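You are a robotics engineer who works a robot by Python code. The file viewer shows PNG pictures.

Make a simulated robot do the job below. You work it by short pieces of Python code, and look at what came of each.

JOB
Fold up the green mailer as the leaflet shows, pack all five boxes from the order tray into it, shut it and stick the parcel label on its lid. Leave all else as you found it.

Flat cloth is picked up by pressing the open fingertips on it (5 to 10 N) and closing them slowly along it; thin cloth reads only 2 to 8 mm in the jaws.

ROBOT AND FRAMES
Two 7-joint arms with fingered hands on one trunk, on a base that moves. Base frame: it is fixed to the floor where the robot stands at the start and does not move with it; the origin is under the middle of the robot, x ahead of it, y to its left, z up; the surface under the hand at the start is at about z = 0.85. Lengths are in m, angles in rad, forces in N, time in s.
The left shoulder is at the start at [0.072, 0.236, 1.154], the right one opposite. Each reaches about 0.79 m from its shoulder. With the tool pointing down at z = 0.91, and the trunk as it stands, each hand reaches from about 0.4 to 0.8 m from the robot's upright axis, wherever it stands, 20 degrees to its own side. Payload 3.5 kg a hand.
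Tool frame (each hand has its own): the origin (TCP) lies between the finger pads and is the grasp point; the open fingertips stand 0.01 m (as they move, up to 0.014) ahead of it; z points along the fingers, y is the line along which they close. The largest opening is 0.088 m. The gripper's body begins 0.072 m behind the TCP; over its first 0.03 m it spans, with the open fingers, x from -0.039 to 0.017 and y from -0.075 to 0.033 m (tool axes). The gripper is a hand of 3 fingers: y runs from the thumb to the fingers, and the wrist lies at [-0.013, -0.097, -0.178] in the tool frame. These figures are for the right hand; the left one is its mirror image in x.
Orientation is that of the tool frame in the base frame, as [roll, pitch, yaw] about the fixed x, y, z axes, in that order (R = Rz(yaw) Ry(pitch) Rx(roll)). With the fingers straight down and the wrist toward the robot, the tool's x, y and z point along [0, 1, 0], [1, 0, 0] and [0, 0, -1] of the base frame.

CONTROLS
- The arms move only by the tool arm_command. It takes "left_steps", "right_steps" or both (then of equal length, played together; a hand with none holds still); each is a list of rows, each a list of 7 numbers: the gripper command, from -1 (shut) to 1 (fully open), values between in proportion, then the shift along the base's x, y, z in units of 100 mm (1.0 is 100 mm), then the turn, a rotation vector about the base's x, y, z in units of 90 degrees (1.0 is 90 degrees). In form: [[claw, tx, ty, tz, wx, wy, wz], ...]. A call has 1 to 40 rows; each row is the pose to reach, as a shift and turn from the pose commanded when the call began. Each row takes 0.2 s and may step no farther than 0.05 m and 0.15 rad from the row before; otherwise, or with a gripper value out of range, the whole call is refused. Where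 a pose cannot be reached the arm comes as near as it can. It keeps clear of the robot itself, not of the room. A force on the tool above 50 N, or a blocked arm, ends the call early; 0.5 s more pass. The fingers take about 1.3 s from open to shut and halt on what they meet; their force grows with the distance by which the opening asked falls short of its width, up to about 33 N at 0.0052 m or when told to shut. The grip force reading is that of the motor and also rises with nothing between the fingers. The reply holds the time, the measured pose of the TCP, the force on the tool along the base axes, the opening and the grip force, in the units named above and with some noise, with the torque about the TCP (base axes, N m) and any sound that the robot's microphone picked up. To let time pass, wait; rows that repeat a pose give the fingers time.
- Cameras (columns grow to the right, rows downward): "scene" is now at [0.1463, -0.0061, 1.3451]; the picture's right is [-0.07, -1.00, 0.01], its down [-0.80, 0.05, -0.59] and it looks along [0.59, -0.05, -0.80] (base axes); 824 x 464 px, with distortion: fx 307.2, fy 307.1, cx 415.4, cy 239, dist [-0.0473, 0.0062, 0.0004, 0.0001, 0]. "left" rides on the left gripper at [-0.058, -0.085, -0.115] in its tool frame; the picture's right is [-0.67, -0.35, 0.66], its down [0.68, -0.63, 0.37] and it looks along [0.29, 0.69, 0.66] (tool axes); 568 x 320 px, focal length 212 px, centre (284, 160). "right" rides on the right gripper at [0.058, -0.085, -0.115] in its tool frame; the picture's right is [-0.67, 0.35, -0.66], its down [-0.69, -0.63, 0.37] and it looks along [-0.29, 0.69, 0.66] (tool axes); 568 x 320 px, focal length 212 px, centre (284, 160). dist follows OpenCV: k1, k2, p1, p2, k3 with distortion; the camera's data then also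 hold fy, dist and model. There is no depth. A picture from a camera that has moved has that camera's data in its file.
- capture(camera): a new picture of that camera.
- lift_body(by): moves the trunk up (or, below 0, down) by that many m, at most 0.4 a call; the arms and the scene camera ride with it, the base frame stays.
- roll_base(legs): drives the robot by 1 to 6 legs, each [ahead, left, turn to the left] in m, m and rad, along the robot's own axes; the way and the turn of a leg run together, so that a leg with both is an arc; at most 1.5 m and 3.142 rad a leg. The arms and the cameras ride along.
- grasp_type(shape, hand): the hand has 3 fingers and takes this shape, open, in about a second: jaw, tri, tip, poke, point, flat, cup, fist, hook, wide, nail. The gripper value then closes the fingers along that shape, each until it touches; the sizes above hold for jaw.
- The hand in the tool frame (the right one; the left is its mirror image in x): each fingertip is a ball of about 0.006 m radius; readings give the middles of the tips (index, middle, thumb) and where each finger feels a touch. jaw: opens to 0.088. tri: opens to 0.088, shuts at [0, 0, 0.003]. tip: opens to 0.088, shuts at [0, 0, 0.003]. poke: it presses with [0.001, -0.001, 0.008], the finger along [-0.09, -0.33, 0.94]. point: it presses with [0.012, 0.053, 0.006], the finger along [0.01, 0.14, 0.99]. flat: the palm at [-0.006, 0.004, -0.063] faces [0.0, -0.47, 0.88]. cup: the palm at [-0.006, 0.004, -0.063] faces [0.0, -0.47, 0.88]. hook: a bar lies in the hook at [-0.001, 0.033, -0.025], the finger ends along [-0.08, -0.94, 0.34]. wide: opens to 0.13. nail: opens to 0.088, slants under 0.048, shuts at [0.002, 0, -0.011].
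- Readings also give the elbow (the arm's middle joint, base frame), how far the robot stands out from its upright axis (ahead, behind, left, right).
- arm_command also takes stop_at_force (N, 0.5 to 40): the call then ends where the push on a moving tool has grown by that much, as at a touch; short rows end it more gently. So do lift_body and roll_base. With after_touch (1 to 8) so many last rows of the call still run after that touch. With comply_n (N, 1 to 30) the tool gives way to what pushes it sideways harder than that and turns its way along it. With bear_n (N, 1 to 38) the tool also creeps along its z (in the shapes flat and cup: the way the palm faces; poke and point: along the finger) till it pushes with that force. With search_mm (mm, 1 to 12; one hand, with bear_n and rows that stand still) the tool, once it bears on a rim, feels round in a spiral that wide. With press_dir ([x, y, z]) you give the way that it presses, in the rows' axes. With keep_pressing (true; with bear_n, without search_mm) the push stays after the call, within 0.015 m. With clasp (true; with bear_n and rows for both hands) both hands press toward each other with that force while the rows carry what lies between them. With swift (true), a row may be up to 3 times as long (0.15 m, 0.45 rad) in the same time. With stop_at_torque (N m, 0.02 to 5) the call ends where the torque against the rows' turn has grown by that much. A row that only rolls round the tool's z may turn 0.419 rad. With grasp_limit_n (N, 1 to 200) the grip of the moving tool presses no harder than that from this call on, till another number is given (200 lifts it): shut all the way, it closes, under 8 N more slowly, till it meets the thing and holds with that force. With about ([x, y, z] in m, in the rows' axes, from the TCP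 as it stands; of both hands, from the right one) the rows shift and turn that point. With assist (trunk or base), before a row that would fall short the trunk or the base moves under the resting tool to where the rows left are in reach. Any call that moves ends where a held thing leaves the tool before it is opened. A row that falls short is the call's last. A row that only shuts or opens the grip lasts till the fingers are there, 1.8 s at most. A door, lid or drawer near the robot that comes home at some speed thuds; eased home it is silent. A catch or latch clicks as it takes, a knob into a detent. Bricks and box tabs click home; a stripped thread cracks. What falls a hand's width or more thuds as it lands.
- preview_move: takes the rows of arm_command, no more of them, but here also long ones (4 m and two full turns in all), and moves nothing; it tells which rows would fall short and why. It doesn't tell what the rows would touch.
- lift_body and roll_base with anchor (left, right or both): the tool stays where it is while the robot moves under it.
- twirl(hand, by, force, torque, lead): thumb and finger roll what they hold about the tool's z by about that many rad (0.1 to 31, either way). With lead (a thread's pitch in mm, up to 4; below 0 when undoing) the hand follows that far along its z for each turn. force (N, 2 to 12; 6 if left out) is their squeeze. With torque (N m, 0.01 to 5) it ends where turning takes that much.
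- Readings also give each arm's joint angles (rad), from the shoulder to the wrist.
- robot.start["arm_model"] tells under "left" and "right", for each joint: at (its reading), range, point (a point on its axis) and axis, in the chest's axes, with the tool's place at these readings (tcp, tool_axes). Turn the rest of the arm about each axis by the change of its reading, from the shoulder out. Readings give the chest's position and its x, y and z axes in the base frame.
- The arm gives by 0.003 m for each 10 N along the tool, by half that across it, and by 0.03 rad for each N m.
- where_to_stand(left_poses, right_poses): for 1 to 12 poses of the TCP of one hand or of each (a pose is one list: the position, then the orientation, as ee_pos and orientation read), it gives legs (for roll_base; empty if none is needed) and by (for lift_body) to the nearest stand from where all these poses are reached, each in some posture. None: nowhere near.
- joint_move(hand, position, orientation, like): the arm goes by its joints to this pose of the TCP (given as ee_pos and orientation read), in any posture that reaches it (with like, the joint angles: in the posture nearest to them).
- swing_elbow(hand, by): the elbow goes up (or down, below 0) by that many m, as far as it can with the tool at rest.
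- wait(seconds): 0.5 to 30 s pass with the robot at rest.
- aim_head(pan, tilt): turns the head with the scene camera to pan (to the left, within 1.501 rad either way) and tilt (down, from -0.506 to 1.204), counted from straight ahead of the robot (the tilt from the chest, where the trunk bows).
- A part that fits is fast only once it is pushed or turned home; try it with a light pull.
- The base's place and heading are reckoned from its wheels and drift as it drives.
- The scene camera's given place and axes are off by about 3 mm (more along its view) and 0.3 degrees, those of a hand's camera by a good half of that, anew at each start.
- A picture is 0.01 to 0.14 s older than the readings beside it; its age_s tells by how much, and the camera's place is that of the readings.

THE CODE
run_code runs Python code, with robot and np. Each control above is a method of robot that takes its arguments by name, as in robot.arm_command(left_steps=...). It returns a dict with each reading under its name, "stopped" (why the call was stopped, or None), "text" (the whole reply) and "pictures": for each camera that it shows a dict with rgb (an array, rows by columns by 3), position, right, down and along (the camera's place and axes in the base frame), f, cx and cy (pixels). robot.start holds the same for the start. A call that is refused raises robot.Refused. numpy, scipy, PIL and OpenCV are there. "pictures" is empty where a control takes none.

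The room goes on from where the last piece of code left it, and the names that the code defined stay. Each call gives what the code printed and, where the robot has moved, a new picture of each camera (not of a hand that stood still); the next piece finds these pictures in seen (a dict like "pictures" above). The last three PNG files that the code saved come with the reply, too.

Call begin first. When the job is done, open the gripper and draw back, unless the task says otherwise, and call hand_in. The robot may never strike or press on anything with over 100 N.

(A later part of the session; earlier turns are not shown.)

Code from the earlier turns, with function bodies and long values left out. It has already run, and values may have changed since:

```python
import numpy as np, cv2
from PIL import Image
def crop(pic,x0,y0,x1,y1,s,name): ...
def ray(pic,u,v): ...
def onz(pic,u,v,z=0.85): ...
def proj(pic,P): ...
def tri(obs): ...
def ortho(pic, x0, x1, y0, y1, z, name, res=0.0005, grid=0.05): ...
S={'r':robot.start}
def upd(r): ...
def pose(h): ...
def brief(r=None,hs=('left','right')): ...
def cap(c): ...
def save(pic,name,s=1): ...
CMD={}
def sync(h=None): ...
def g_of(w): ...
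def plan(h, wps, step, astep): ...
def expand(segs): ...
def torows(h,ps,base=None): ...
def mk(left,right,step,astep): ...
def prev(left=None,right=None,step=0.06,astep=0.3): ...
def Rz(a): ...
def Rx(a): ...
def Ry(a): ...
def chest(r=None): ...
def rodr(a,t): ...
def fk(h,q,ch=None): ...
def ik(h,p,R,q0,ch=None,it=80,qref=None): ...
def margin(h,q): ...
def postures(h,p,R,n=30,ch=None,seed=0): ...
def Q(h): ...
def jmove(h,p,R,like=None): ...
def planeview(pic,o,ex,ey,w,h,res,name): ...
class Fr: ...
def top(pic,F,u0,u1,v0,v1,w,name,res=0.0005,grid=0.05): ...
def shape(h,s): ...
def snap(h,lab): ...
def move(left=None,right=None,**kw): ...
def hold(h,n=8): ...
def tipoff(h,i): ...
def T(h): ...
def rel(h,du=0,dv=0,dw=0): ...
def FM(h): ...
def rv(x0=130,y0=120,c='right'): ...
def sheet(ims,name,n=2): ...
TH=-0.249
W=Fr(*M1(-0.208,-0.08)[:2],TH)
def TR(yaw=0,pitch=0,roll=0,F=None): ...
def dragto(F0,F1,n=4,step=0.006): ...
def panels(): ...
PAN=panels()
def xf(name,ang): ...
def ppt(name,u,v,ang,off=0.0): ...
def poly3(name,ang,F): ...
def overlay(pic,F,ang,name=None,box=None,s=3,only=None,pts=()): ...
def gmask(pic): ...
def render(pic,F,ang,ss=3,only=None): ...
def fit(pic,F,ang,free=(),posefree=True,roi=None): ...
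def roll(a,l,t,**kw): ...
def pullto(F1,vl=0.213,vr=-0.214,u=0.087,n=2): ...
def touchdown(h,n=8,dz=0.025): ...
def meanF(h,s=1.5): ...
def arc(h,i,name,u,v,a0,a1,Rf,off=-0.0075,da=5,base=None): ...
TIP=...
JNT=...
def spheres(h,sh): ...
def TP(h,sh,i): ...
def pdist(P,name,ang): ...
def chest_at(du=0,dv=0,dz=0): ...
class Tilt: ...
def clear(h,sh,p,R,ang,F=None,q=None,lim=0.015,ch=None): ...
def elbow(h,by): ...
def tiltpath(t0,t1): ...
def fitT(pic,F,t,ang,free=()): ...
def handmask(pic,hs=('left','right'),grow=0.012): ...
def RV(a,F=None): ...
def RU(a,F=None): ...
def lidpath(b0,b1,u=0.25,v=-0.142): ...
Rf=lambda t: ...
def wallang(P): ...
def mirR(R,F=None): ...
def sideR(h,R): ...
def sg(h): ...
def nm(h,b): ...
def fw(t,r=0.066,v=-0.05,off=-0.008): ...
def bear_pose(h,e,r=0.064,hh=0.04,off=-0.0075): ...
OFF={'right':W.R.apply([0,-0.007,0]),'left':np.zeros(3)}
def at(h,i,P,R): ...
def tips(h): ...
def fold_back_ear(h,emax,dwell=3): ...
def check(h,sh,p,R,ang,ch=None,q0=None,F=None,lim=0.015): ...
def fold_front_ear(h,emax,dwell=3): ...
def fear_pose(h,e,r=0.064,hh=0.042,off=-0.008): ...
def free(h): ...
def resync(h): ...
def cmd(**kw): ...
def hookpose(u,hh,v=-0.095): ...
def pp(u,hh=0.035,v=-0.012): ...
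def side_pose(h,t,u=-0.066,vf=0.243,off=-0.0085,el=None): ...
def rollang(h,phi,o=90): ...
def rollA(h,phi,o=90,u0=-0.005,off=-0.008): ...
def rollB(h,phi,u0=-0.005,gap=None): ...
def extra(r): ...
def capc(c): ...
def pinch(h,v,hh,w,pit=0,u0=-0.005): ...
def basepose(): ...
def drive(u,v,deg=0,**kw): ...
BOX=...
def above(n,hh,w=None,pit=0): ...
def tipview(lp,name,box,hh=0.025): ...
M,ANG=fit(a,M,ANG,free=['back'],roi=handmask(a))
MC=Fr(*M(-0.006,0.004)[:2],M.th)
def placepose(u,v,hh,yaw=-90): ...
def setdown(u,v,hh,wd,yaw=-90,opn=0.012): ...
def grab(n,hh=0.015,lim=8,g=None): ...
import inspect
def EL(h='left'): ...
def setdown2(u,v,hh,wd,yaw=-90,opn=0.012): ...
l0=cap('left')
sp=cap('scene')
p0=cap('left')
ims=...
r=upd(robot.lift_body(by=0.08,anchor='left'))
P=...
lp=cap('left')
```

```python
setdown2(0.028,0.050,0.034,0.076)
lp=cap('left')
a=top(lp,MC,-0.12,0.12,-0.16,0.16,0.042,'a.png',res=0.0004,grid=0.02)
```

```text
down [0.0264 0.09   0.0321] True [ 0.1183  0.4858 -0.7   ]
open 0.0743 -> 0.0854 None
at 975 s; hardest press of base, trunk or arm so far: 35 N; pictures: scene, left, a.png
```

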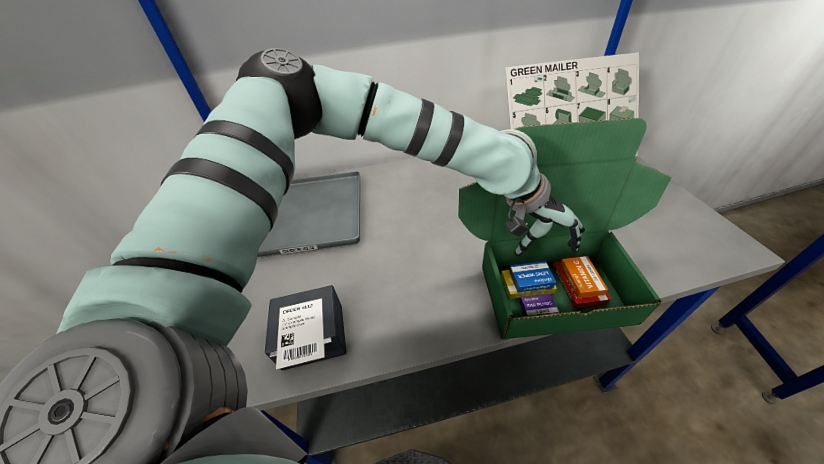

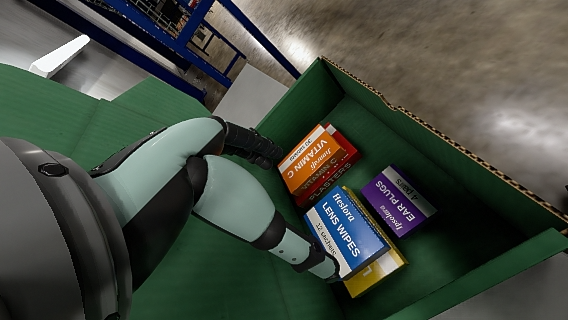

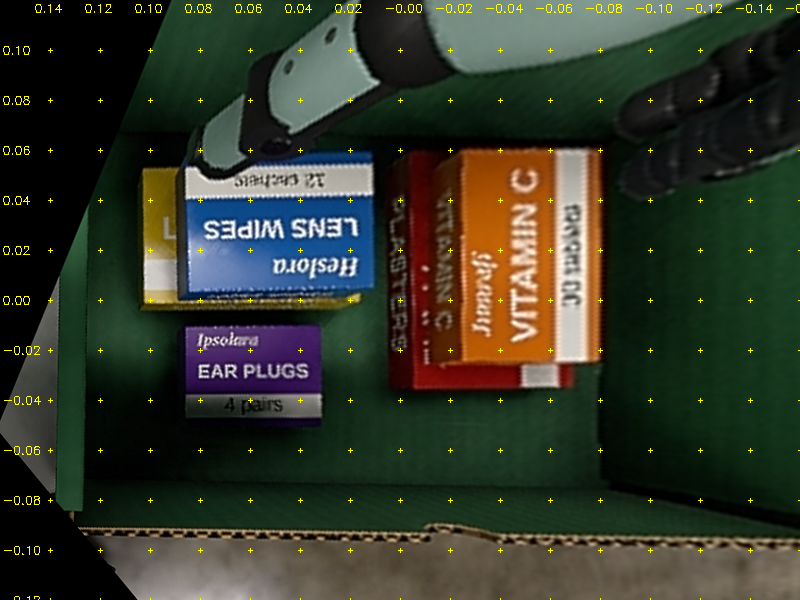

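```python
print(W.inv([0,0,0.85]))
print({k:np.round(np.array(PAN[k] if not isinstance(PAN[k],dict) else PAN[k].get('poly')),4).tolist() if not isinstance(PAN[k],tuple) else PAN[k] for k in ('lid','tuck','fL','fR')})
P=[placepose(-0.02,0.07,0.17),(W(0.0,0.2,0.2),TR(-70))]
print(prev(left=P)[:100])
cmd(left=P);print(EL(),Q('left'))
```

```text
[-0.4147  0.1657  0.    ]
{'lid': ('back', (0.1635, 0), (0, -1), [(0.1635, -0.1195), (0.1635, 0.1195), (0.3285, 0.1195), (0.3285, -0.1195)]), 'tuck': ('lid', (0.3285, 0), (0, -1), [(0.3285, -0.115), (0.3285, 0.115), (0.3835, 0.115), (0.3955, 0.109), (0.3995, 0.099), (0.3995, -0.099), (0.3955, -0.109), (0.3835, -0.115)]), 'fL': ('lid', (0, 0.1195), (1, 0), [(0.1655, 0.1195), (0.1715, 0.142), (0.1975, 0.168), (0.2335, 0.1885), (0.2955, 0.1885), (0.3205, 0.1195)]), 'fR': ('lid', (0, -0.1195), (-1, 0), [(0.1655, -0.1195), (0.1715, -0.142), (0.1975, -0.168), (0.2335, -0.1885), (0.2955, -0.1885), (0.3205, -0.1195)])}
left hand would fall short: row 5 (row 5: joint 4 at its end (1 is at the shoulder); short by 0.036 m and 0.105 rad; another posture of the arm reaches the last pose; with assist the robot looks for a place from which the rows are in reach)
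left fingertips at the last pose, as now bent (base frame): [[0.41, -0.117, 1.048], [0.424, -0.116, 1.047], [0.405, -0.018, 1.049]]
left hand would fall short: row 5 (row 5: joint 4 at its end (1 is at the shoulder); short by 0.036 
  !! left hand out of reach, approached as far as the arm can: row 8 (row 8: joint 4 at its end (1 is at the shoulder); short by 0.007 m and 0.017 rad)
[0.106 0.469 0.55 ] [ 2.468  1.204 -2.295  2.512  1.164 -0.707  1.705]
at 978 s; hardest press of base, trunk or arm so far: 35 N; pictures: scene, left
```

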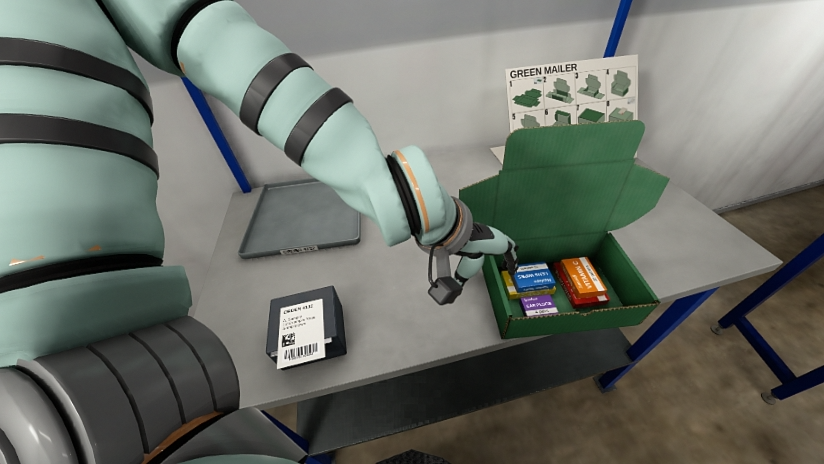

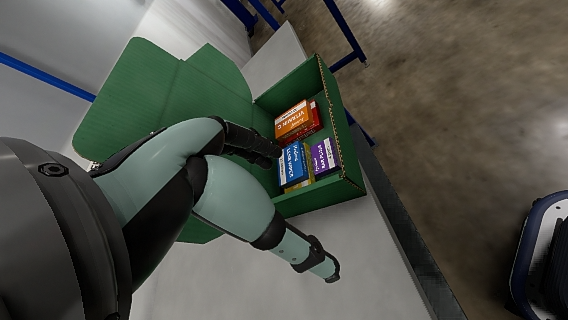

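```python
drive(-0.50,0.30,-9)
drive(-0.49,0.04,-9)
upd(robot.aim_head(pan=0,tilt=0.7))
print(W.inv(pose('left')[0]),W.inv(pose('right')[0]),Q('left'),Q('right'))
```

```text
base [-0.4998  0.298 ] -9.1 None ['hardest press of base, trunk or arm so far: 35 N', 'stops so far: 1']
base [-0.4842  0.0436] -8.9 None ['hardest press of base, trunk or arm so far: 35 N', 'stops so far: 1']
[-0.1056  0.1042  0.1953] [-0.1455 -0.3618  0.1534] [ 2.468  1.203 -2.293  2.513  1.166 -0.714  1.707] [ 0.26   2.058 -0.426  2.337  1.239 -0.571  1.136]
at 985 s; hardest press of base, trunk or arm so far: 35 N; pictures: scene, right, left
```

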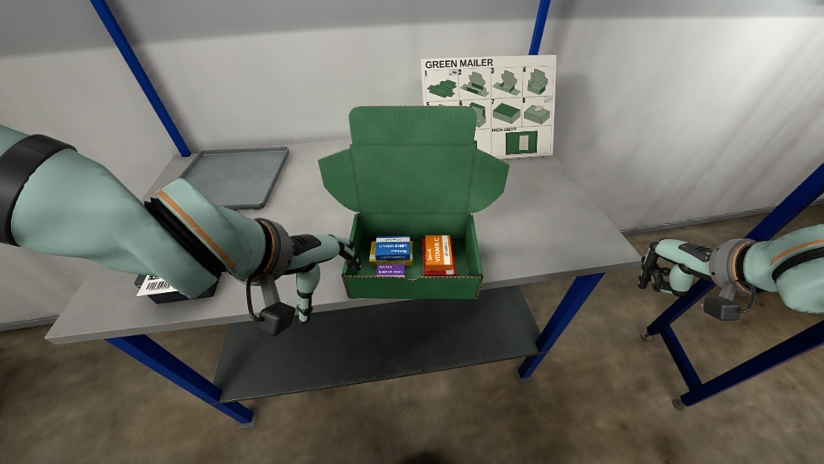

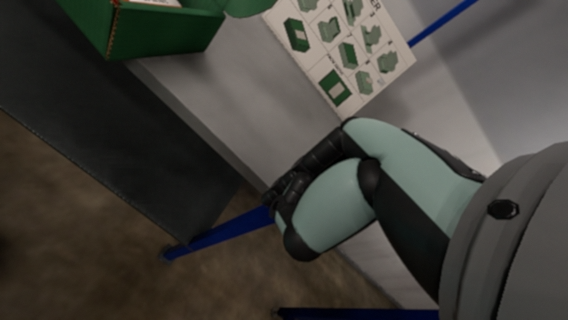

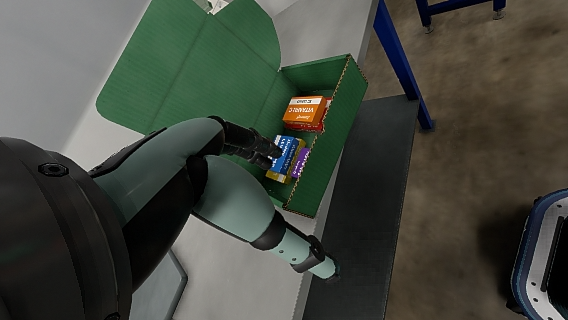

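```python
OFF['left']=W.R.apply([0,-0.004,0]);print(OFF)
P=[(M(-0.06,0.28,0.2),TR(-30,20,0,M))]
print(prev(left=P)[:100])
cmd(left=P);print(EL(),Q('left'))
elbow('left',-0.15)
a=cap('scene')
M,ANG=fit(a,M,ANG,free=['lid','tuck','fL','fR'],roi=handmask(a))
overlay(a,M,ANG,'a.png',(290,80,540,320),4)
```

```text
{'right': array([-0.0017, -0.0068,  0.    ]), 'left': array([-0.001 , -0.0039,  0.    ])}
every row is in reach
left fingertips at the last pose, as now bent (base frame): [[0.497, -0.081, 1.065], [0.509, -0.074, 1.064], [0.445, -0.003, 1.032]]
every row is in reach
left fingertips at the last pose, as now bent (base frame): [[0.497, -0.081, 1
[-0.259  0.516  0.45 ] [ 2.07   1.684 -2.197  2.101  1.155 -0.218  0.771]
left elbow [-0.2641  0.5399  0.2933] [ 0.518  1.419 -0.291  2.073  1.511 -0.866  0.494] None
fit 4087 [ 0.0718 -0.0384] -9.12 {'lid': np.float64(1.6), 'tuck': np.float64(0.2), 'fL': np.float64(-0.7), 'fR': np.float64(17.6)}
at 990 s; hardest press of base, trunk or arm so far: 35 N; pictures: scene, left, a.png
```

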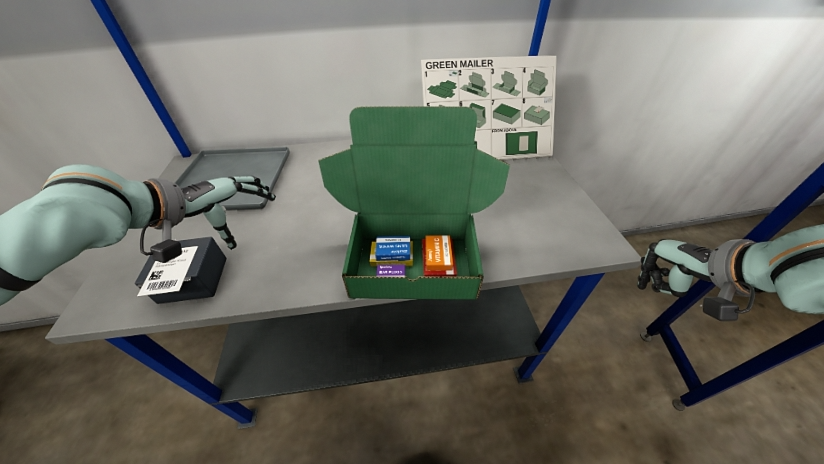

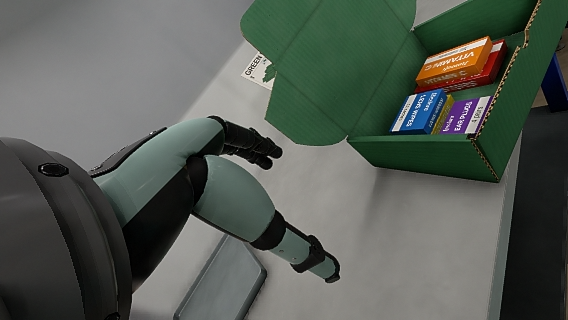

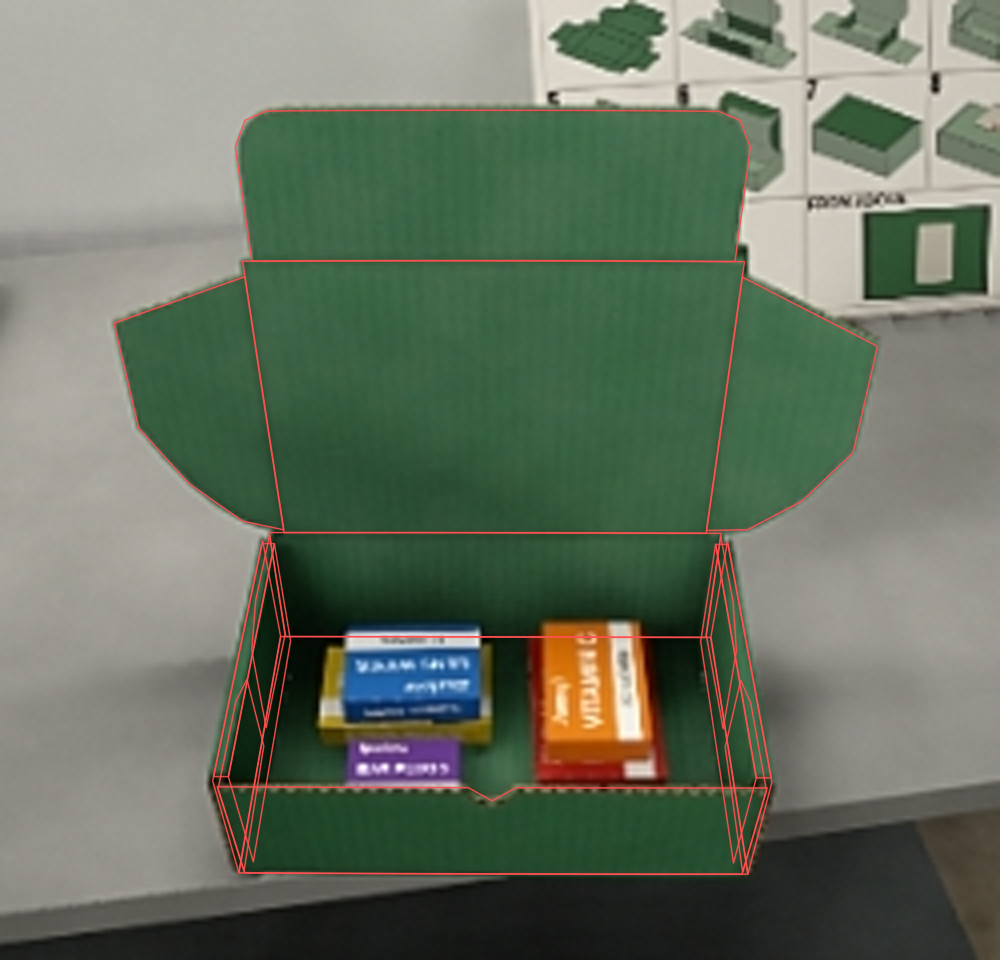

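```python
shape('left','poke')
def ES(): return {h:EL(h).tolist() for h in('left','right')}
RP={h:sideR(h,TR(25,50,0,M)) for h in('left','right')}
RP['left']=TR(-25,50,0,M)
for h in('left','right'):
    s=1 if h=='left' else -1
    for u in(-0.12,-0.094):
        check(h,'poke',at(h,0,M(u,s*0.105,0.045),RP[h]),RP[h],ANG)
wp={h:[(at(h,0,M(-0.125,(1 if h=='left' else -1)*0.2,0.10),RP[h]),RP[h]),(at(h,0,M(-0.115,(1 if h=='left' else -1)*0.105,0.045),RP[h]),RP[h])] for h in RP}
print(prev(**wp))
```

```text
left e 0.000 m 0.38 [-0.05  0.45 -0.43  2.14 -0.07 -0.34  0.58] {}
left e 0.000 m 0.45 [ 0.03  0.45 -0.42  2.07 -0.03 -0.35  0.58] {'index-front': 2, 'middle-front': -1, 'middle-feL': 3, 'middle-oL': 8, 'middle-sL': 6, 'middle-iL': 6}
right e 0.000 m 0.38 [ 0.11  0.62 -0.65  2.14 -0.53 -0.54  1.27] {}
right e 0.000 m 0.45 [ 0.24  0.68 -0.72  2.07 -0.56 -0.59  1.44] {'index-front': -2, 'middle-front': -1, 'index-feR': 14, 'middle-feR': 4, 'middle-oR': 6, 'middle-sR': 4, 'index-iR': 13, 'middle-iR': 4}
every row is in reach
left fingertips at the last pose, as now bent (base frame): [[0.359, -0.171, 0.895], [0.341, -0.138, 0.915], [0.333, -0.154, 0.915]]
right fingertips at the last pose, as now bent (base frame): [[0.275, -0.36, 0.897], [0.242, -0.371, 0.921], [0.246, -0.358, 0.919]]
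every row is in reach
left fingertips at the last pose, as now bent (base frame): [[0.359, -0.171, 0.895], [0.341, -0.138, 0.915], [0.333, -0.154, 0.915]]
right fingertips at the last pose, as now bent (base frame): [[0.275, -0.36, 0.897], [0.242, -0.371, 0.921], [0.246, -0.358, 0.919]]
at 991 s; hardest press of base, trunk or arm so far: 35 N; pictures: scene, left
```

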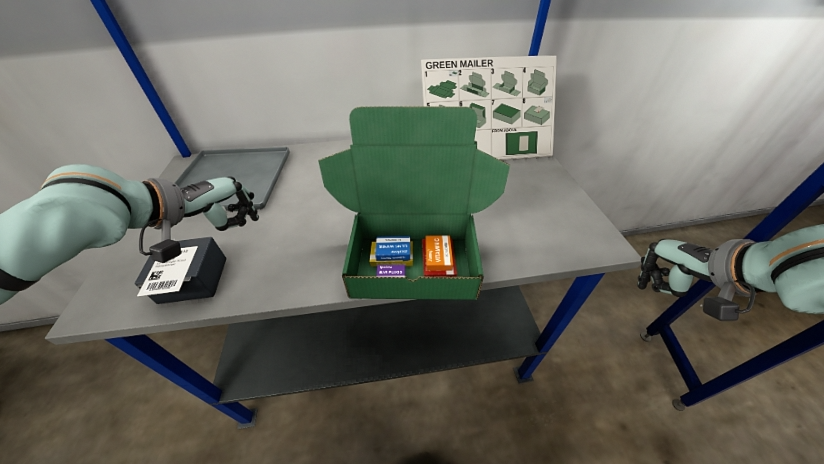

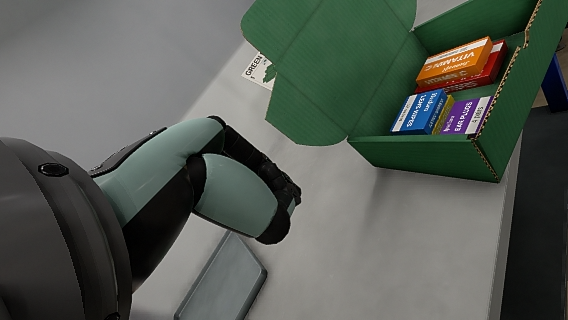

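```python
SG={'left':1,'right':-1}
def RH(h,yaw,pitch,roll=0,F=None):
    # yaw>0 turns the hand inward, roll>0 = handshake, for either hand
    return TR(-SG[h]*yaw,pitch,-SG[h]*roll,F or M)
RP={h:RH(h,8,68) for h in SG}
for h in SG:
    check(h,'poke',at(h,0,M(-0.094,SG[h]*0.105,0.055),RP[h]),RP[h],ANG)
M2=Fr(*W(0.16,-0.03)[:2],TH+np.radians(-2))
for h in SG:
    R=RH(h,8,68,0,M2);check(h,'poke',at(h,0,M2(-0.094,SG[h]*0.105,0.055),R),R,ANG,F=M2)
wp={h:[(at(h,0,M(-0.125,SG[h]*0.2,0.13),RP[h]),RP[h]),(at(h,0,M(-0.112,SG[h]*0.105,0.055),RP[h]),RP[h])] for h in RP}
print(prev(**wp)[:200])
```

```text
left e 0.000 m 0.14 [-0.21 -0.26 -0.14  1.9  -0.97  0.3   0.57] {'index-front': 1}
right e 0.000 m 0.60 [ 0.24  0.53 -0.89  1.92 -1.21 -1.04  2.08] {'index-front': -2, 'index-feR': 14, 'index-iR': 13}
left e 0.000 m 0.04 [ 0.04 -0.36  0.03  1.69 -0.75  0.27  0.27] {'index-front': 1}
right e 0.000 m 0.78 [ 0.38  0.38 -0.65  1.6  -1.5  -0.6   2.21] {'index-front': -2, 'index-feR': 14, 'index-iR': 13}
right hand would fall short: row 3, 4, 5, 6, 7 (row 3: joint 1, 7 at its end (1 is at the shoulder); short by 0.02 m and 0.122 rad; another posture of the arm reaches the last pose; with assist the robot looks for a place from which the rows are in reach)
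left fingertips at the last pose, as now bent (base frame): [[0.362, -0.172, 0.905], [0.331, -0.143, 0.913], [0.328, -0.161, 0.915]]
right fingertips at the last pose, as now bent (base frame): [[0.278, -0.361, 0.907], [0.237, -0.36, 0.92], [0.245, -0.349, 0.919]]
right hand would fall short: row 3, 4, 5, 6, 7 (row 3: joint 1, 7 at its end (1 is at the shoulder); short by 0.02 m and 0.122 rad; another posture of the arm reaches the last pose; with assist the ro
at 991 s; hardest press of base, trunk or arm so far: 35 N; pictures: scene
```

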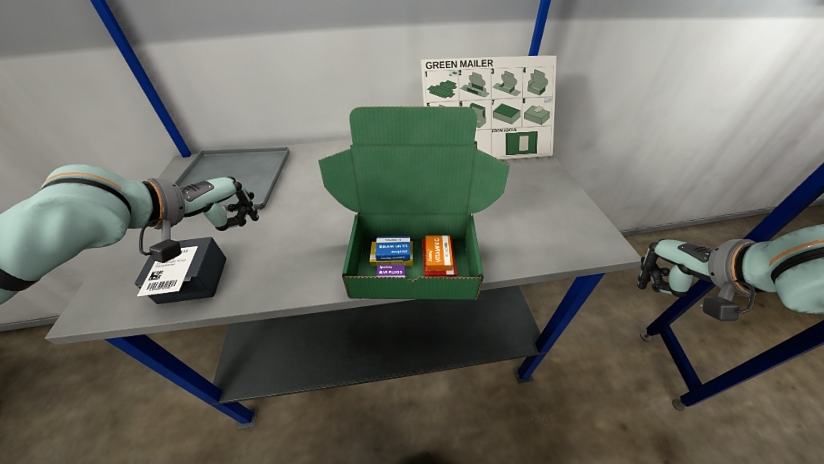

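```python
RP={h:RH(h,15,62) for h in SG}
jmove('right',M(-0.14,-0.27,0.16),RP['right'],[0.3,0.8,-0.5,2.0,0.0,-0.5,0.8])
print(Q('right'),ES())
wp={h:[(at(h,0,M(-0.125,SG[h]*0.2,0.13),RP[h]),RP[h]),(at(h,0,M(-0.112,SG[h]*0.105,0.055),RP[h]),RP[h])] for h in RP}
t=prev(**wp)
if 'every row' in t:
    cmd(**wp,step=0.025);print(Q('left'),Q('right'),ES(),T('left')[0],T('right')[0])
```

```text
right jmove None [ 0.1858 -0.5078  1.0097] [-0.051  1.363 -0.49   2.398 -0.906 -0.913  2.363] ['hardest press of base, trunk or arm so far: 35 N', 'stops so far: 1']
[-0.051  1.363 -0.49   2.398 -0.906 -0.913  2.363] {'left': [-0.267, 0.543, 0.297], 'right': [-0.52, -0.489, 0.247]}
every row is in reach
left fingertips at the last pose, as now bent (base frame): [[0.361, -0.172, 0.906], [0.336, -0.14, 0.922], [0.333, -0.153, 0.919]]
right fingertips at the last pose, as now bent (base frame): [[0.278, -0.364, 0.905], [0.239, -0.368, 0.922], [0.245, -0.356, 0.921]]
[-0.19   0.093 -0.307  2.059 -0.232 -0.031  0.257] [ 0.284  0.693 -0.962  2.061 -1.    -1.012  2.   ] {'left': [-0.469, 0.306, 0.032], 'right': [-0.434, -0.379, 0.088]} [-0.1125  0.1062  0.0544] [-0.1108 -0.1038  0.0545]
at 997 s; hardest press of base, trunk or arm so far: 35 N; pictures: scene, right, left
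```

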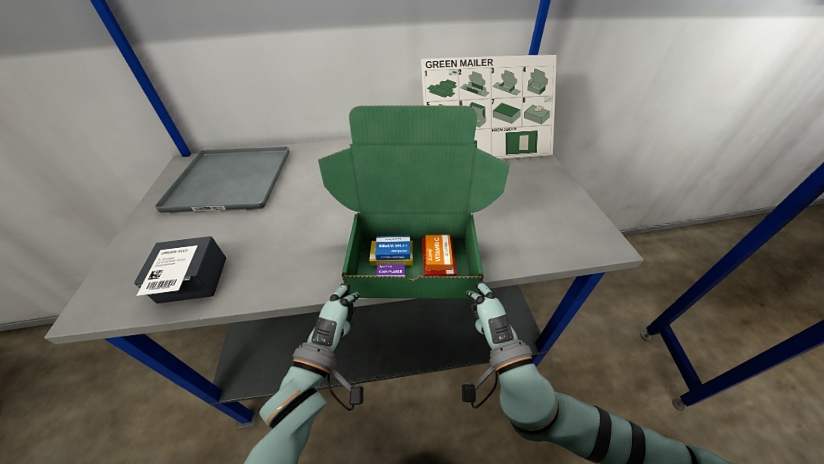

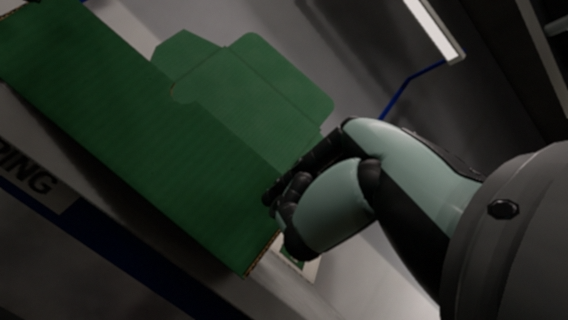

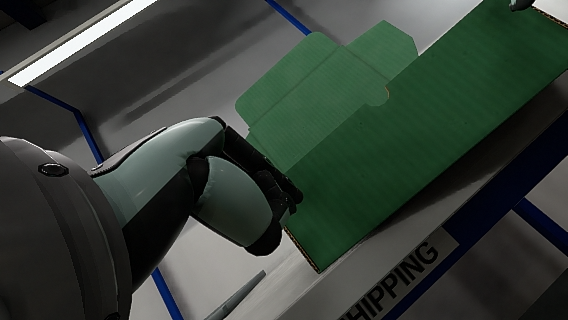

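```python
wp={}
for h in SG:
    R2=RH(h,15,62,0,M2)
    wp[h]=[(at(h,0,M(-0.094,SG[h]*0.105,0.055),RP[h]),RP[h]),(at(h,0,M2(-0.094,SG[h]*0.105,0.055),R2),R2)]
    check(h,'poke',wp[h][1][0],R2,ANG,F=M2)
t=prev(**wp)
if 'every row' in t:
    r=cmd(**wp,step=0.005,stop_at_force=6);print(r['stopped'],FM('left'),FM('right'))
    cmd(**{h:[(CMD[h][0]+M2.R.apply([-0.02,0,0]),None),(CMD[h][0]+M2.R.apply([-0.04,SG[h]*0.09,0.08]),None)] for h in SG})
    a=cap('scene')
    M,ANG=fit(a,M2,ANG,free=['lid','fL','fR'],roi=handmask(a))
    overlay(a,M,ANG,'a.png',(290,60,540,300),4)
```

```text
left e 0.000 m 0.32 [ 0.08 -0.08 -0.14  1.79 -0.28 -0.05  0.22] {'index-front': -2, 'middle-front': 12, 'middle-feL': 15, 'index-iL': 14}
right e 0.000 m 0.78 [ 0.58  0.65 -0.93  1.67 -1.09 -0.72  2.22] {'index-front': -2, 'middle-front': 12, 'index-feR': 14, 'middle-feR': 14, 'index-iR': 13}
every row is in reach
left fingertips at the last pose, as now bent (base frame): [[0.449, -0.2, 0.906], [0.42, -0.17, 0.922], [0.418, -0.184, 0.919]]
right fingertips at the last pose, as now bent (base frame): [[0.391, -0.4, 0.905], [0.352, -0.409, 0.922], [0.357, -0.396, 0.921]]
None [ 0.1017  1.0245 -0.2   ] [-0.4068 -0.067  -1.2   ]
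fit 2649 [ 0.1666 -0.0446] -1.48 {'lid': np.float64(1.1), 'fL': np.float64(5.6), 'fR': np.float64(15.5)}
at 1006 s; hardest press of base, trunk or arm so far: 35 N; pictures: scene, right, left, a.png
```

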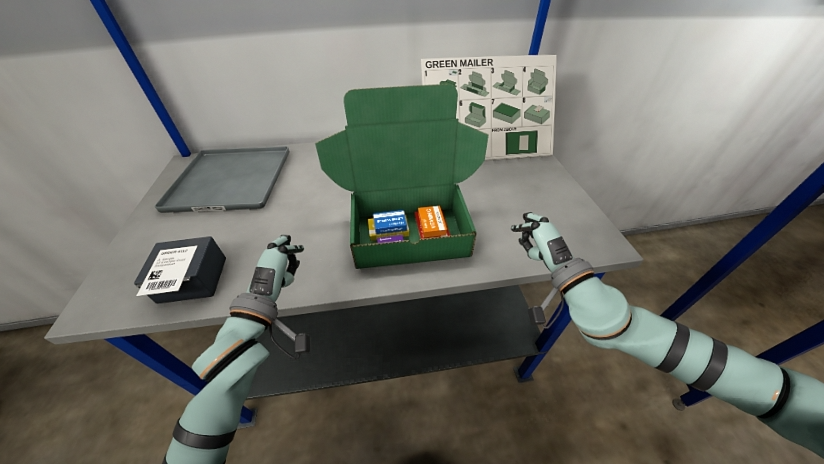

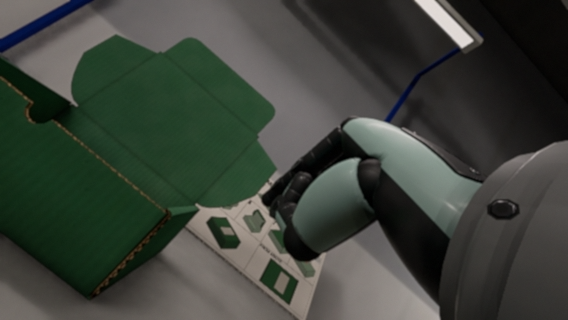

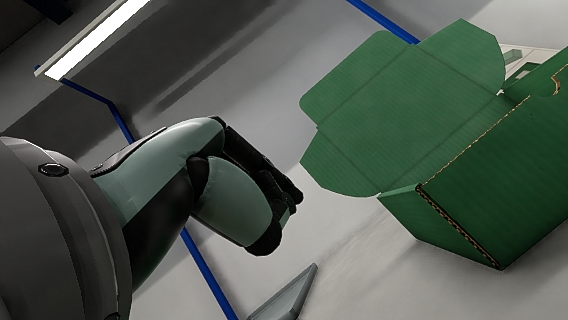

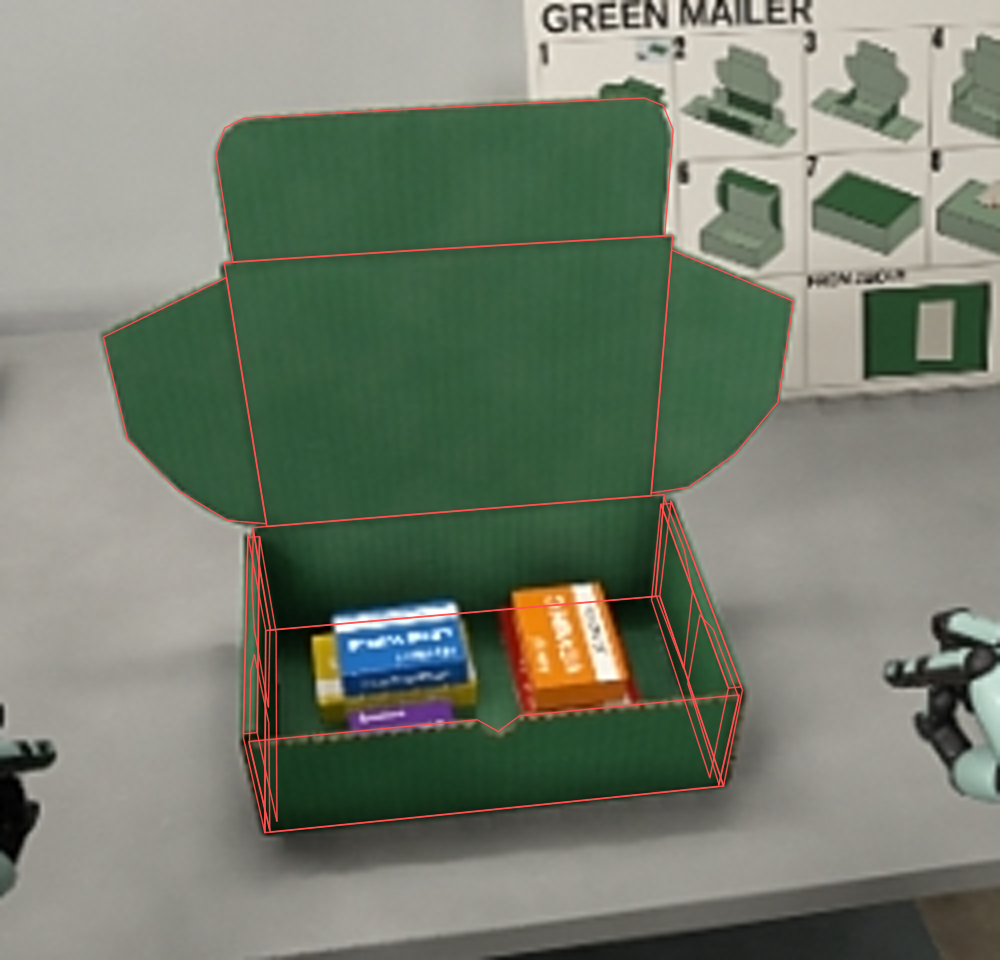

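```python
cmd(**{h:[(M(-0.09,SG[h]*0.24,0.19),RH(h,20,40))] for h in SG})
drive(-0.41,-0.03,-1.5,anchor='both')
a=cap('scene')
M,ANG=fit(a,M,ANG,free=['lid','tuck','fL','fR'],roi=handmask(a))
overlay(a,M,ANG,'a.png',(290,80,540,320),4)
print(Q('left'),Q('right'),ES(),S['r']['trunk travel left (down, up)'])
print(TIP,JNT)
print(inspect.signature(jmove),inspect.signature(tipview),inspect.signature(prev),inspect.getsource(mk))
```

```text
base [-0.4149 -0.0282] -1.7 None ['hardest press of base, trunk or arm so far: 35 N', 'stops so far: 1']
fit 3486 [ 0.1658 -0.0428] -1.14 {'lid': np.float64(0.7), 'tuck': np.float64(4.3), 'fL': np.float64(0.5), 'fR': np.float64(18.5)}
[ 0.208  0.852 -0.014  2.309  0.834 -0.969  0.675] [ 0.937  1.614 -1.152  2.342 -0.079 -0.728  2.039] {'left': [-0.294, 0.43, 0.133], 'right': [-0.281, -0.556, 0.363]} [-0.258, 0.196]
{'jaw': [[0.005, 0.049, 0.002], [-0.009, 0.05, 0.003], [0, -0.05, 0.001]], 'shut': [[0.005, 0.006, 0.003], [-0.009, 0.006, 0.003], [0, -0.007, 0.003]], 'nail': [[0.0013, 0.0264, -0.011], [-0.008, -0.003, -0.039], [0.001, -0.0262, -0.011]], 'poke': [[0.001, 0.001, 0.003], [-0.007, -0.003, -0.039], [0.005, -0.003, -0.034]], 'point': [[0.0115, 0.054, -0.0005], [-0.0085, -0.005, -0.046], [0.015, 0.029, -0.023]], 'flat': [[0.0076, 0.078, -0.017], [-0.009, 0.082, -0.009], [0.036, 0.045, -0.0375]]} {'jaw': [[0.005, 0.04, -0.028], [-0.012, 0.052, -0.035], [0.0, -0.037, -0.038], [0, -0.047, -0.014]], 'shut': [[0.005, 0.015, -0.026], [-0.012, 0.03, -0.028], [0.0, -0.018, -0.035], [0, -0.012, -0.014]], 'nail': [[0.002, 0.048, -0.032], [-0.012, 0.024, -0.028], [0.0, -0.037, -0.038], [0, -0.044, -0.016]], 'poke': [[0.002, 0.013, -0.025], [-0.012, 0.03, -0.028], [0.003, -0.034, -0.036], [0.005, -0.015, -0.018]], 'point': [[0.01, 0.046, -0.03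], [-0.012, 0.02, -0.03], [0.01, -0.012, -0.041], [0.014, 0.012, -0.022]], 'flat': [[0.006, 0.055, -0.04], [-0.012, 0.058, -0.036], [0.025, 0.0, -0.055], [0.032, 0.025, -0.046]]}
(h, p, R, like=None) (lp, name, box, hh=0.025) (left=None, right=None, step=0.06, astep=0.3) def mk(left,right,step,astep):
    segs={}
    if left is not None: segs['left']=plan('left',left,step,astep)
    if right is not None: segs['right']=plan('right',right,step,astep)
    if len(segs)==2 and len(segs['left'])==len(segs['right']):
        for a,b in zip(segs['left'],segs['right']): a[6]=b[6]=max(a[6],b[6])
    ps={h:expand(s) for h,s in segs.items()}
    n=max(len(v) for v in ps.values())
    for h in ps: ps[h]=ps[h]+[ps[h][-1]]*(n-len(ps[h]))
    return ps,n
at 1012 s; hardest press of base, trunk or arm so far: 35 N; pictures: scene, right, left, a.png
```

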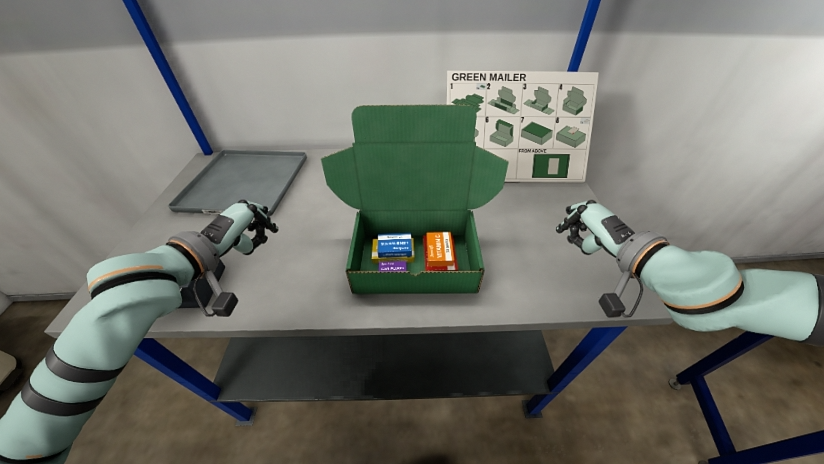

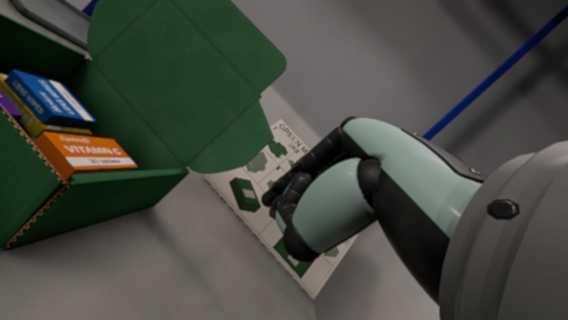

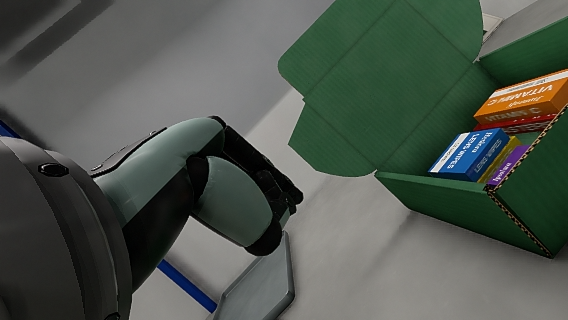

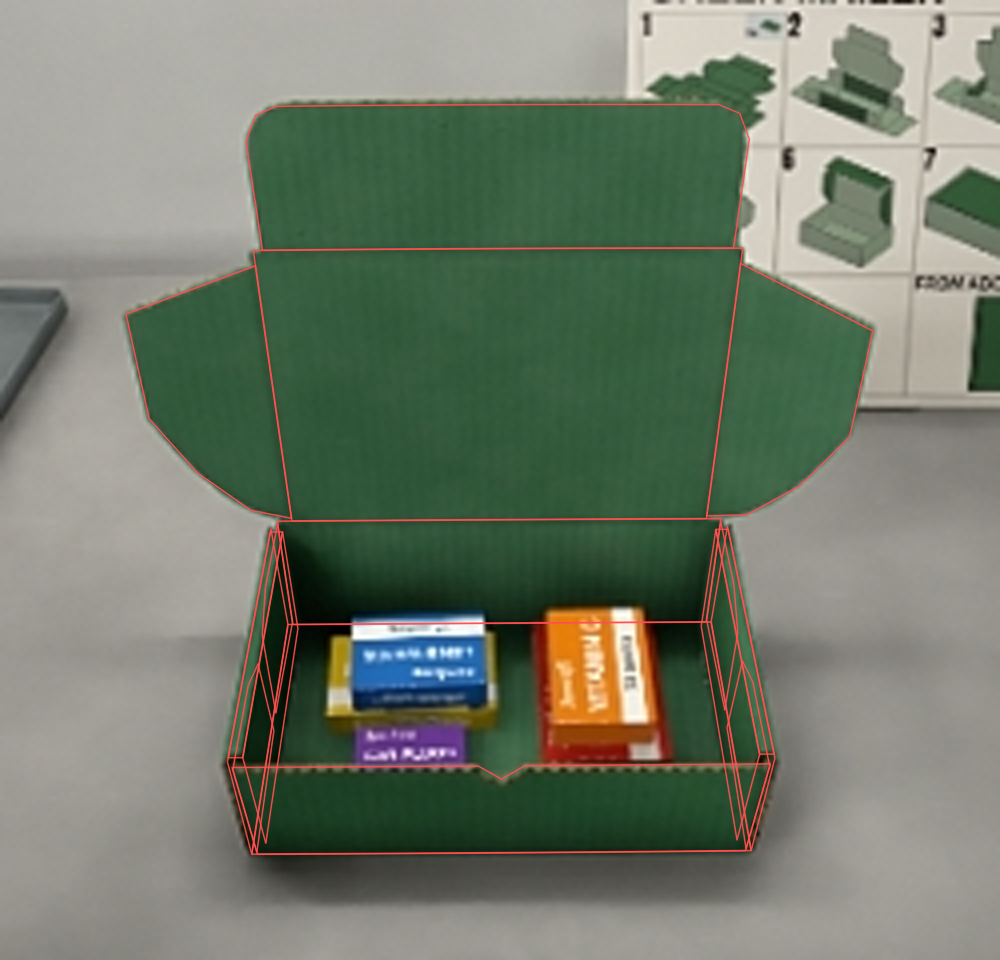

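```python
ANG['tuck']=1.5
shape('right','jaw')
def tuckpose(t,L=1,r=0.052,v=-0.015,lead=12):
    an=dict(ANG,tuck=t,lid=L);G=M(*ppt('tuck',0.3285+r,v,an))
    R=TR(0,t+L+ANG['back']-90+lead,0,M)
    return (G-R.apply([0,0,0.003])-OFF['right'],R),an
(p,R),an=tuckpose(1.5)
for m,q,el in postures('right',p,R)[:4]: print(round(m,2),np.round(q,2),W.inv(el))
q=postures('right',p,R)[0][1]
for t in(1.5,20,40,60,80,96):
    (p,R),an=tuckpose(t);print(t,end=' ');q=check('right','shut',p,R,an,q0=q,lim=0.004)
(p,R),an=tuckpose(1.5)
print(prev(right=[(M(0.0,-0.2,0.33),TR(10,25,0,M)),(p+[0,0,0.05],R),(p,R)]+[tuckpose(t)[0] for t in(20,40,60,80,96)])[:300])
```

```text
0.86 [ 2.03  0.46 -1.67  0.94  1.72 -1.19  1.37] [-0.0772 -0.2514  0.4561]
0.82 [ 1.8   0.42 -1.16  0.94  1.4  -1.48  1.36] [-0.0626 -0.259   0.4006]
0.75 [ 1.69  0.35 -0.87  0.93  1.21 -1.62  1.32] [-0.0592 -0.2501  0.3685]
0.65 [ 1.61  0.25 -0.6   0.93  1.01 -1.72  1.25] [-0.0599 -0.2335  0.3408]
1.5 right e 0.000 m 0.86 [ 2.03  0.46 -1.67  0.94  1.72 -1.19  1.37] {'index-tuck': -2, 'middle-tuck': -2, 'thumb-tuck': -1}
20 right e 0.000 m 0.71 [ 2.11  0.58 -1.86  1.39  1.19 -1.12  1.99] {'index-tuck': -2, 'middle-tuck': -2, 'thumb-tuck': -1}
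40 right e 0.000 m 0.47 [ 2.05  0.58 -1.93  1.63  0.77 -1.45  2.53] {'index-tuck': -2, 'middle-tuck': -2, 'thumb-tuck': -1}
60 right e 0.000 m 0.14 [ 1.9   0.5  -1.97  1.64  0.54 -1.9   2.86] {'index-tuck': -2, 'middle-tuck': -2, 'thumb-tuck': -1}
80 right e 0.000 m 0.04 [ 1.63  0.42 -1.88  1.45  0.18 -2.16  2.96] {'index-tuck': -2, 'middle-tuck': -2, 'thumb-tuck': -1}
96 right e 0.000 m 0.04 [ 1.37  0.31 -1.7   1.12 -0.32 -2.13  2.96] {'wrist-front': -23, 'arm-front': -18, 'index-tuck': -2, 'middle-tuck': -2, 'thumb-tuck': -1}
every row is in reach
right fingertips at the last pose, as now bent (base frame): [[0.544, -0.359, 1.139], [0.542, -0.372, 1.139], [0.567, -0.369, 1.044]]
every row is in reach
right fingertips at the last pose, as now bent (base frame): [[0.544, -0.359, 1.139], [0.542, -0.372, 1.139], [0.567, -0.369, 1.044]]
at 1013 s; hardest press of base, trunk or arm so far: 35 N; pictures: scene, right
```

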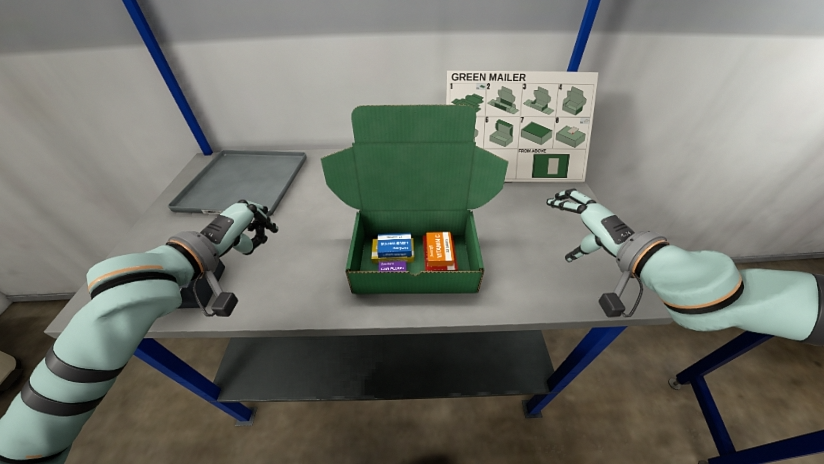

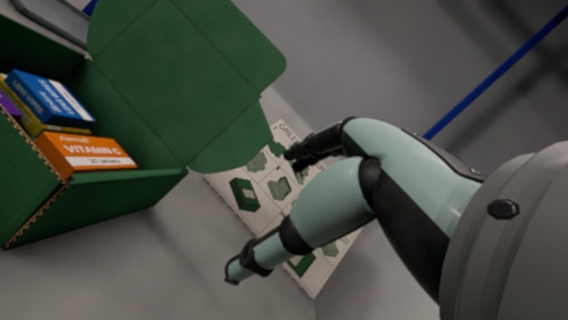

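```python
def LD(t): return float(np.interp(t,[0,30,92],[12,14,-10]))
q=postures('right',*tuckpose(1.5)[0])[1][1]
for t in(1.5,30,60,80,93):
    (p,R),an=tuckpose(t,lead=LD(t));print(t,end=' ');q=check('right','shut',p,R,an,q0=q,lim=0.02)
(p,R),an=tuckpose(1.5)
cmd(right=[(M(-0.02,-0.2,0.34),TR(10,25,0,M),g_of(0.05)),(p+[0,0,0.06],R)]);print(Q('right'),ES())
r=cmd(right=[(p,R)],step=0.006,stop_at_force=3);print(r['stopped'],T('right'),Q('right'))
print(ppt('tuck',0.3285+0.052,-0.015,an))
print(prev(right=[tuckpose(t,lead=LD(t))[0] for t in(20,40,60,80,93)])[:300])
rp=cap('right');overlay(rp,M,ANG,'a.png',None,2,only=['lid','tuck','fL','fR'])
```

```text
1.5 right e 0.000 m 0.83 [ 1.8   0.42 -1.16  0.94  1.4  -1.48  1.37] {'index-tuck': -2, 'middle-tuck': -2, 'thumb-tuck': -1}
30 right e 0.000 m 0.96 [ 1.68  0.61 -1.33  1.55  0.74 -1.51  1.99] {'index-tuck': -2, 'middle-tuck': -2, 'thumb-tuck': -1}
60 right e 0.000 m 0.73 [ 1.55  0.59 -1.42  1.68  0.33 -1.7   2.27] {'index-tuck': -2, 'middle-tuck': -2, 'thumb-tuck': -1}
80 right e 0.000 m 0.58 [ 1.46  0.54 -1.49  1.64  0.06 -1.8   2.43] {'index-tuck': -2, 'middle-tuck': -2, 'thumb-tuck': -1}
93 right e 0.000 m 0.46 [ 1.41  0.49 -1.54  1.55 -0.11 -1.86  2.54] {'index-tuck': -2, 'middle-tuck': -2, 'thumb-tuck': -1}
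[ 1.981  0.435 -1.297  0.836  1.62  -1.468  1.3  ] {'left': [-0.293, 0.432, 0.134], 'right': [-0.076, -0.245, 0.451]}
None [[ 0.1315 -0.0087  0.3019]
 [ 0.1312 -0.0219  0.3012]
 [ 0.0691 -0.0127  0.2908]] [ 1.88   0.471 -1.36   0.988  1.518 -1.382  1.408]
[ 0.1018 -0.015   0.2965]
every row is in reach
right fingertips at the last pose, as now bent (base frame): [[0.562, -0.363, 1.125], [0.558, -0.376, 1.125], [0.55, -0.365, 1.063]]
every row is in reach
right fingertips at the last pose, as now bent (base frame): [[0.562, -0.363, 1.125], [0.558, -0.376, 1.125], [0.55, -0.365, 1.063]]
at 1020 s; hardest press of base, trunk or arm so far: 35 N; pictures: scene, right, a.png
```

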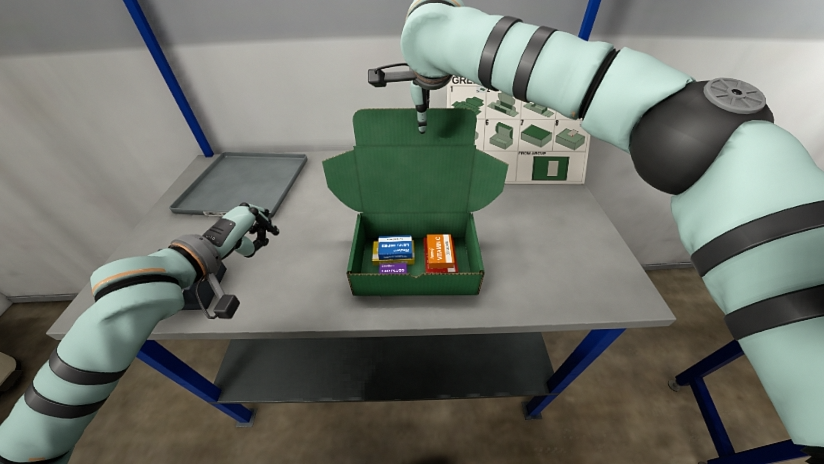

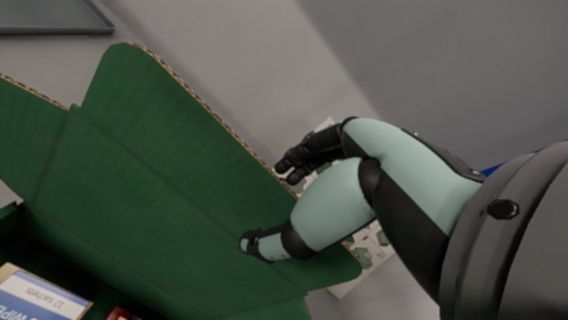

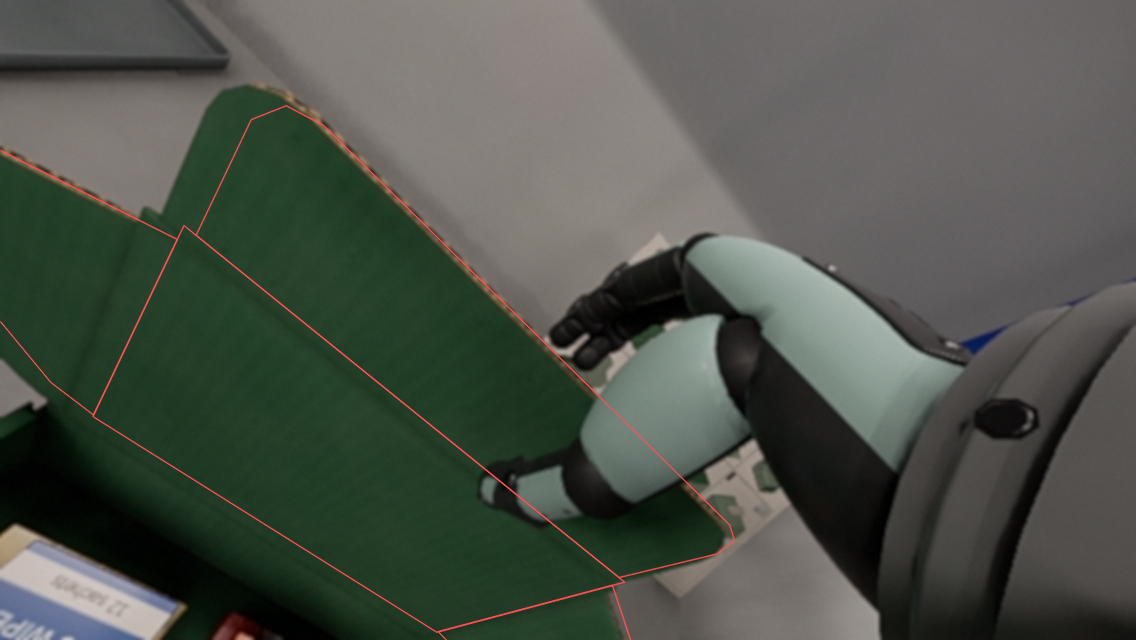

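```python
cmd(right=[(None,None,-1,3)],grasp_limit_n=20);print(S['r']['right_width'],S['r']['right_gripper_force'],S['r'].get('right_touch'),FM('right'))
for ts in([8,14,20],[27,34,40]):
    r=cmd(right=[tuckpose(t,L=2,lead=LD(t))[0] for t in ts],step=0.004,astep=0.05,stop_at_force=18)
    print(ts[-1],r['stopped'],FM('right'),S['r']['right_moment'],S['r']['right_width'],S['r'].get('right_touch'))
    if r['stopped']: break
lp=cap('left');overlay(lp,M,dict(ANG,tuck=40,lid=2),'a.png',None,2,only=['lid','tuck','fL','fR','front'])
```

```text
0.0001 20.2 [[0.0055, 0.0, 0.0033], [-0.0076, -0.0002, 0.0018], [0.0005, -0.0042, 0.003]] [-0.1845  0.1048  0.17  ]
20 None [-0.3924 -0.8343  2.    ] [0.09, 0.23, -0.01] 0.0001 [[0.0062, 0.0054, -0.0139], [-0.0079, 0.0, 0.0011], [0.0012, -0.0051, 0.0028]]
40 None [-2.8056 -0.3584  8.5   ] [0.06, 0.16, -0.05] 0.0001 [[0.0047, -0.0006, 0.0023], [-0.0081, 0.0005, 0.0025], [0.0013, -0.002, 0.0031]]
at 1027 s; hardest press of base, trunk or arm so far: 35 N; pictures: scene, right, a.png
```

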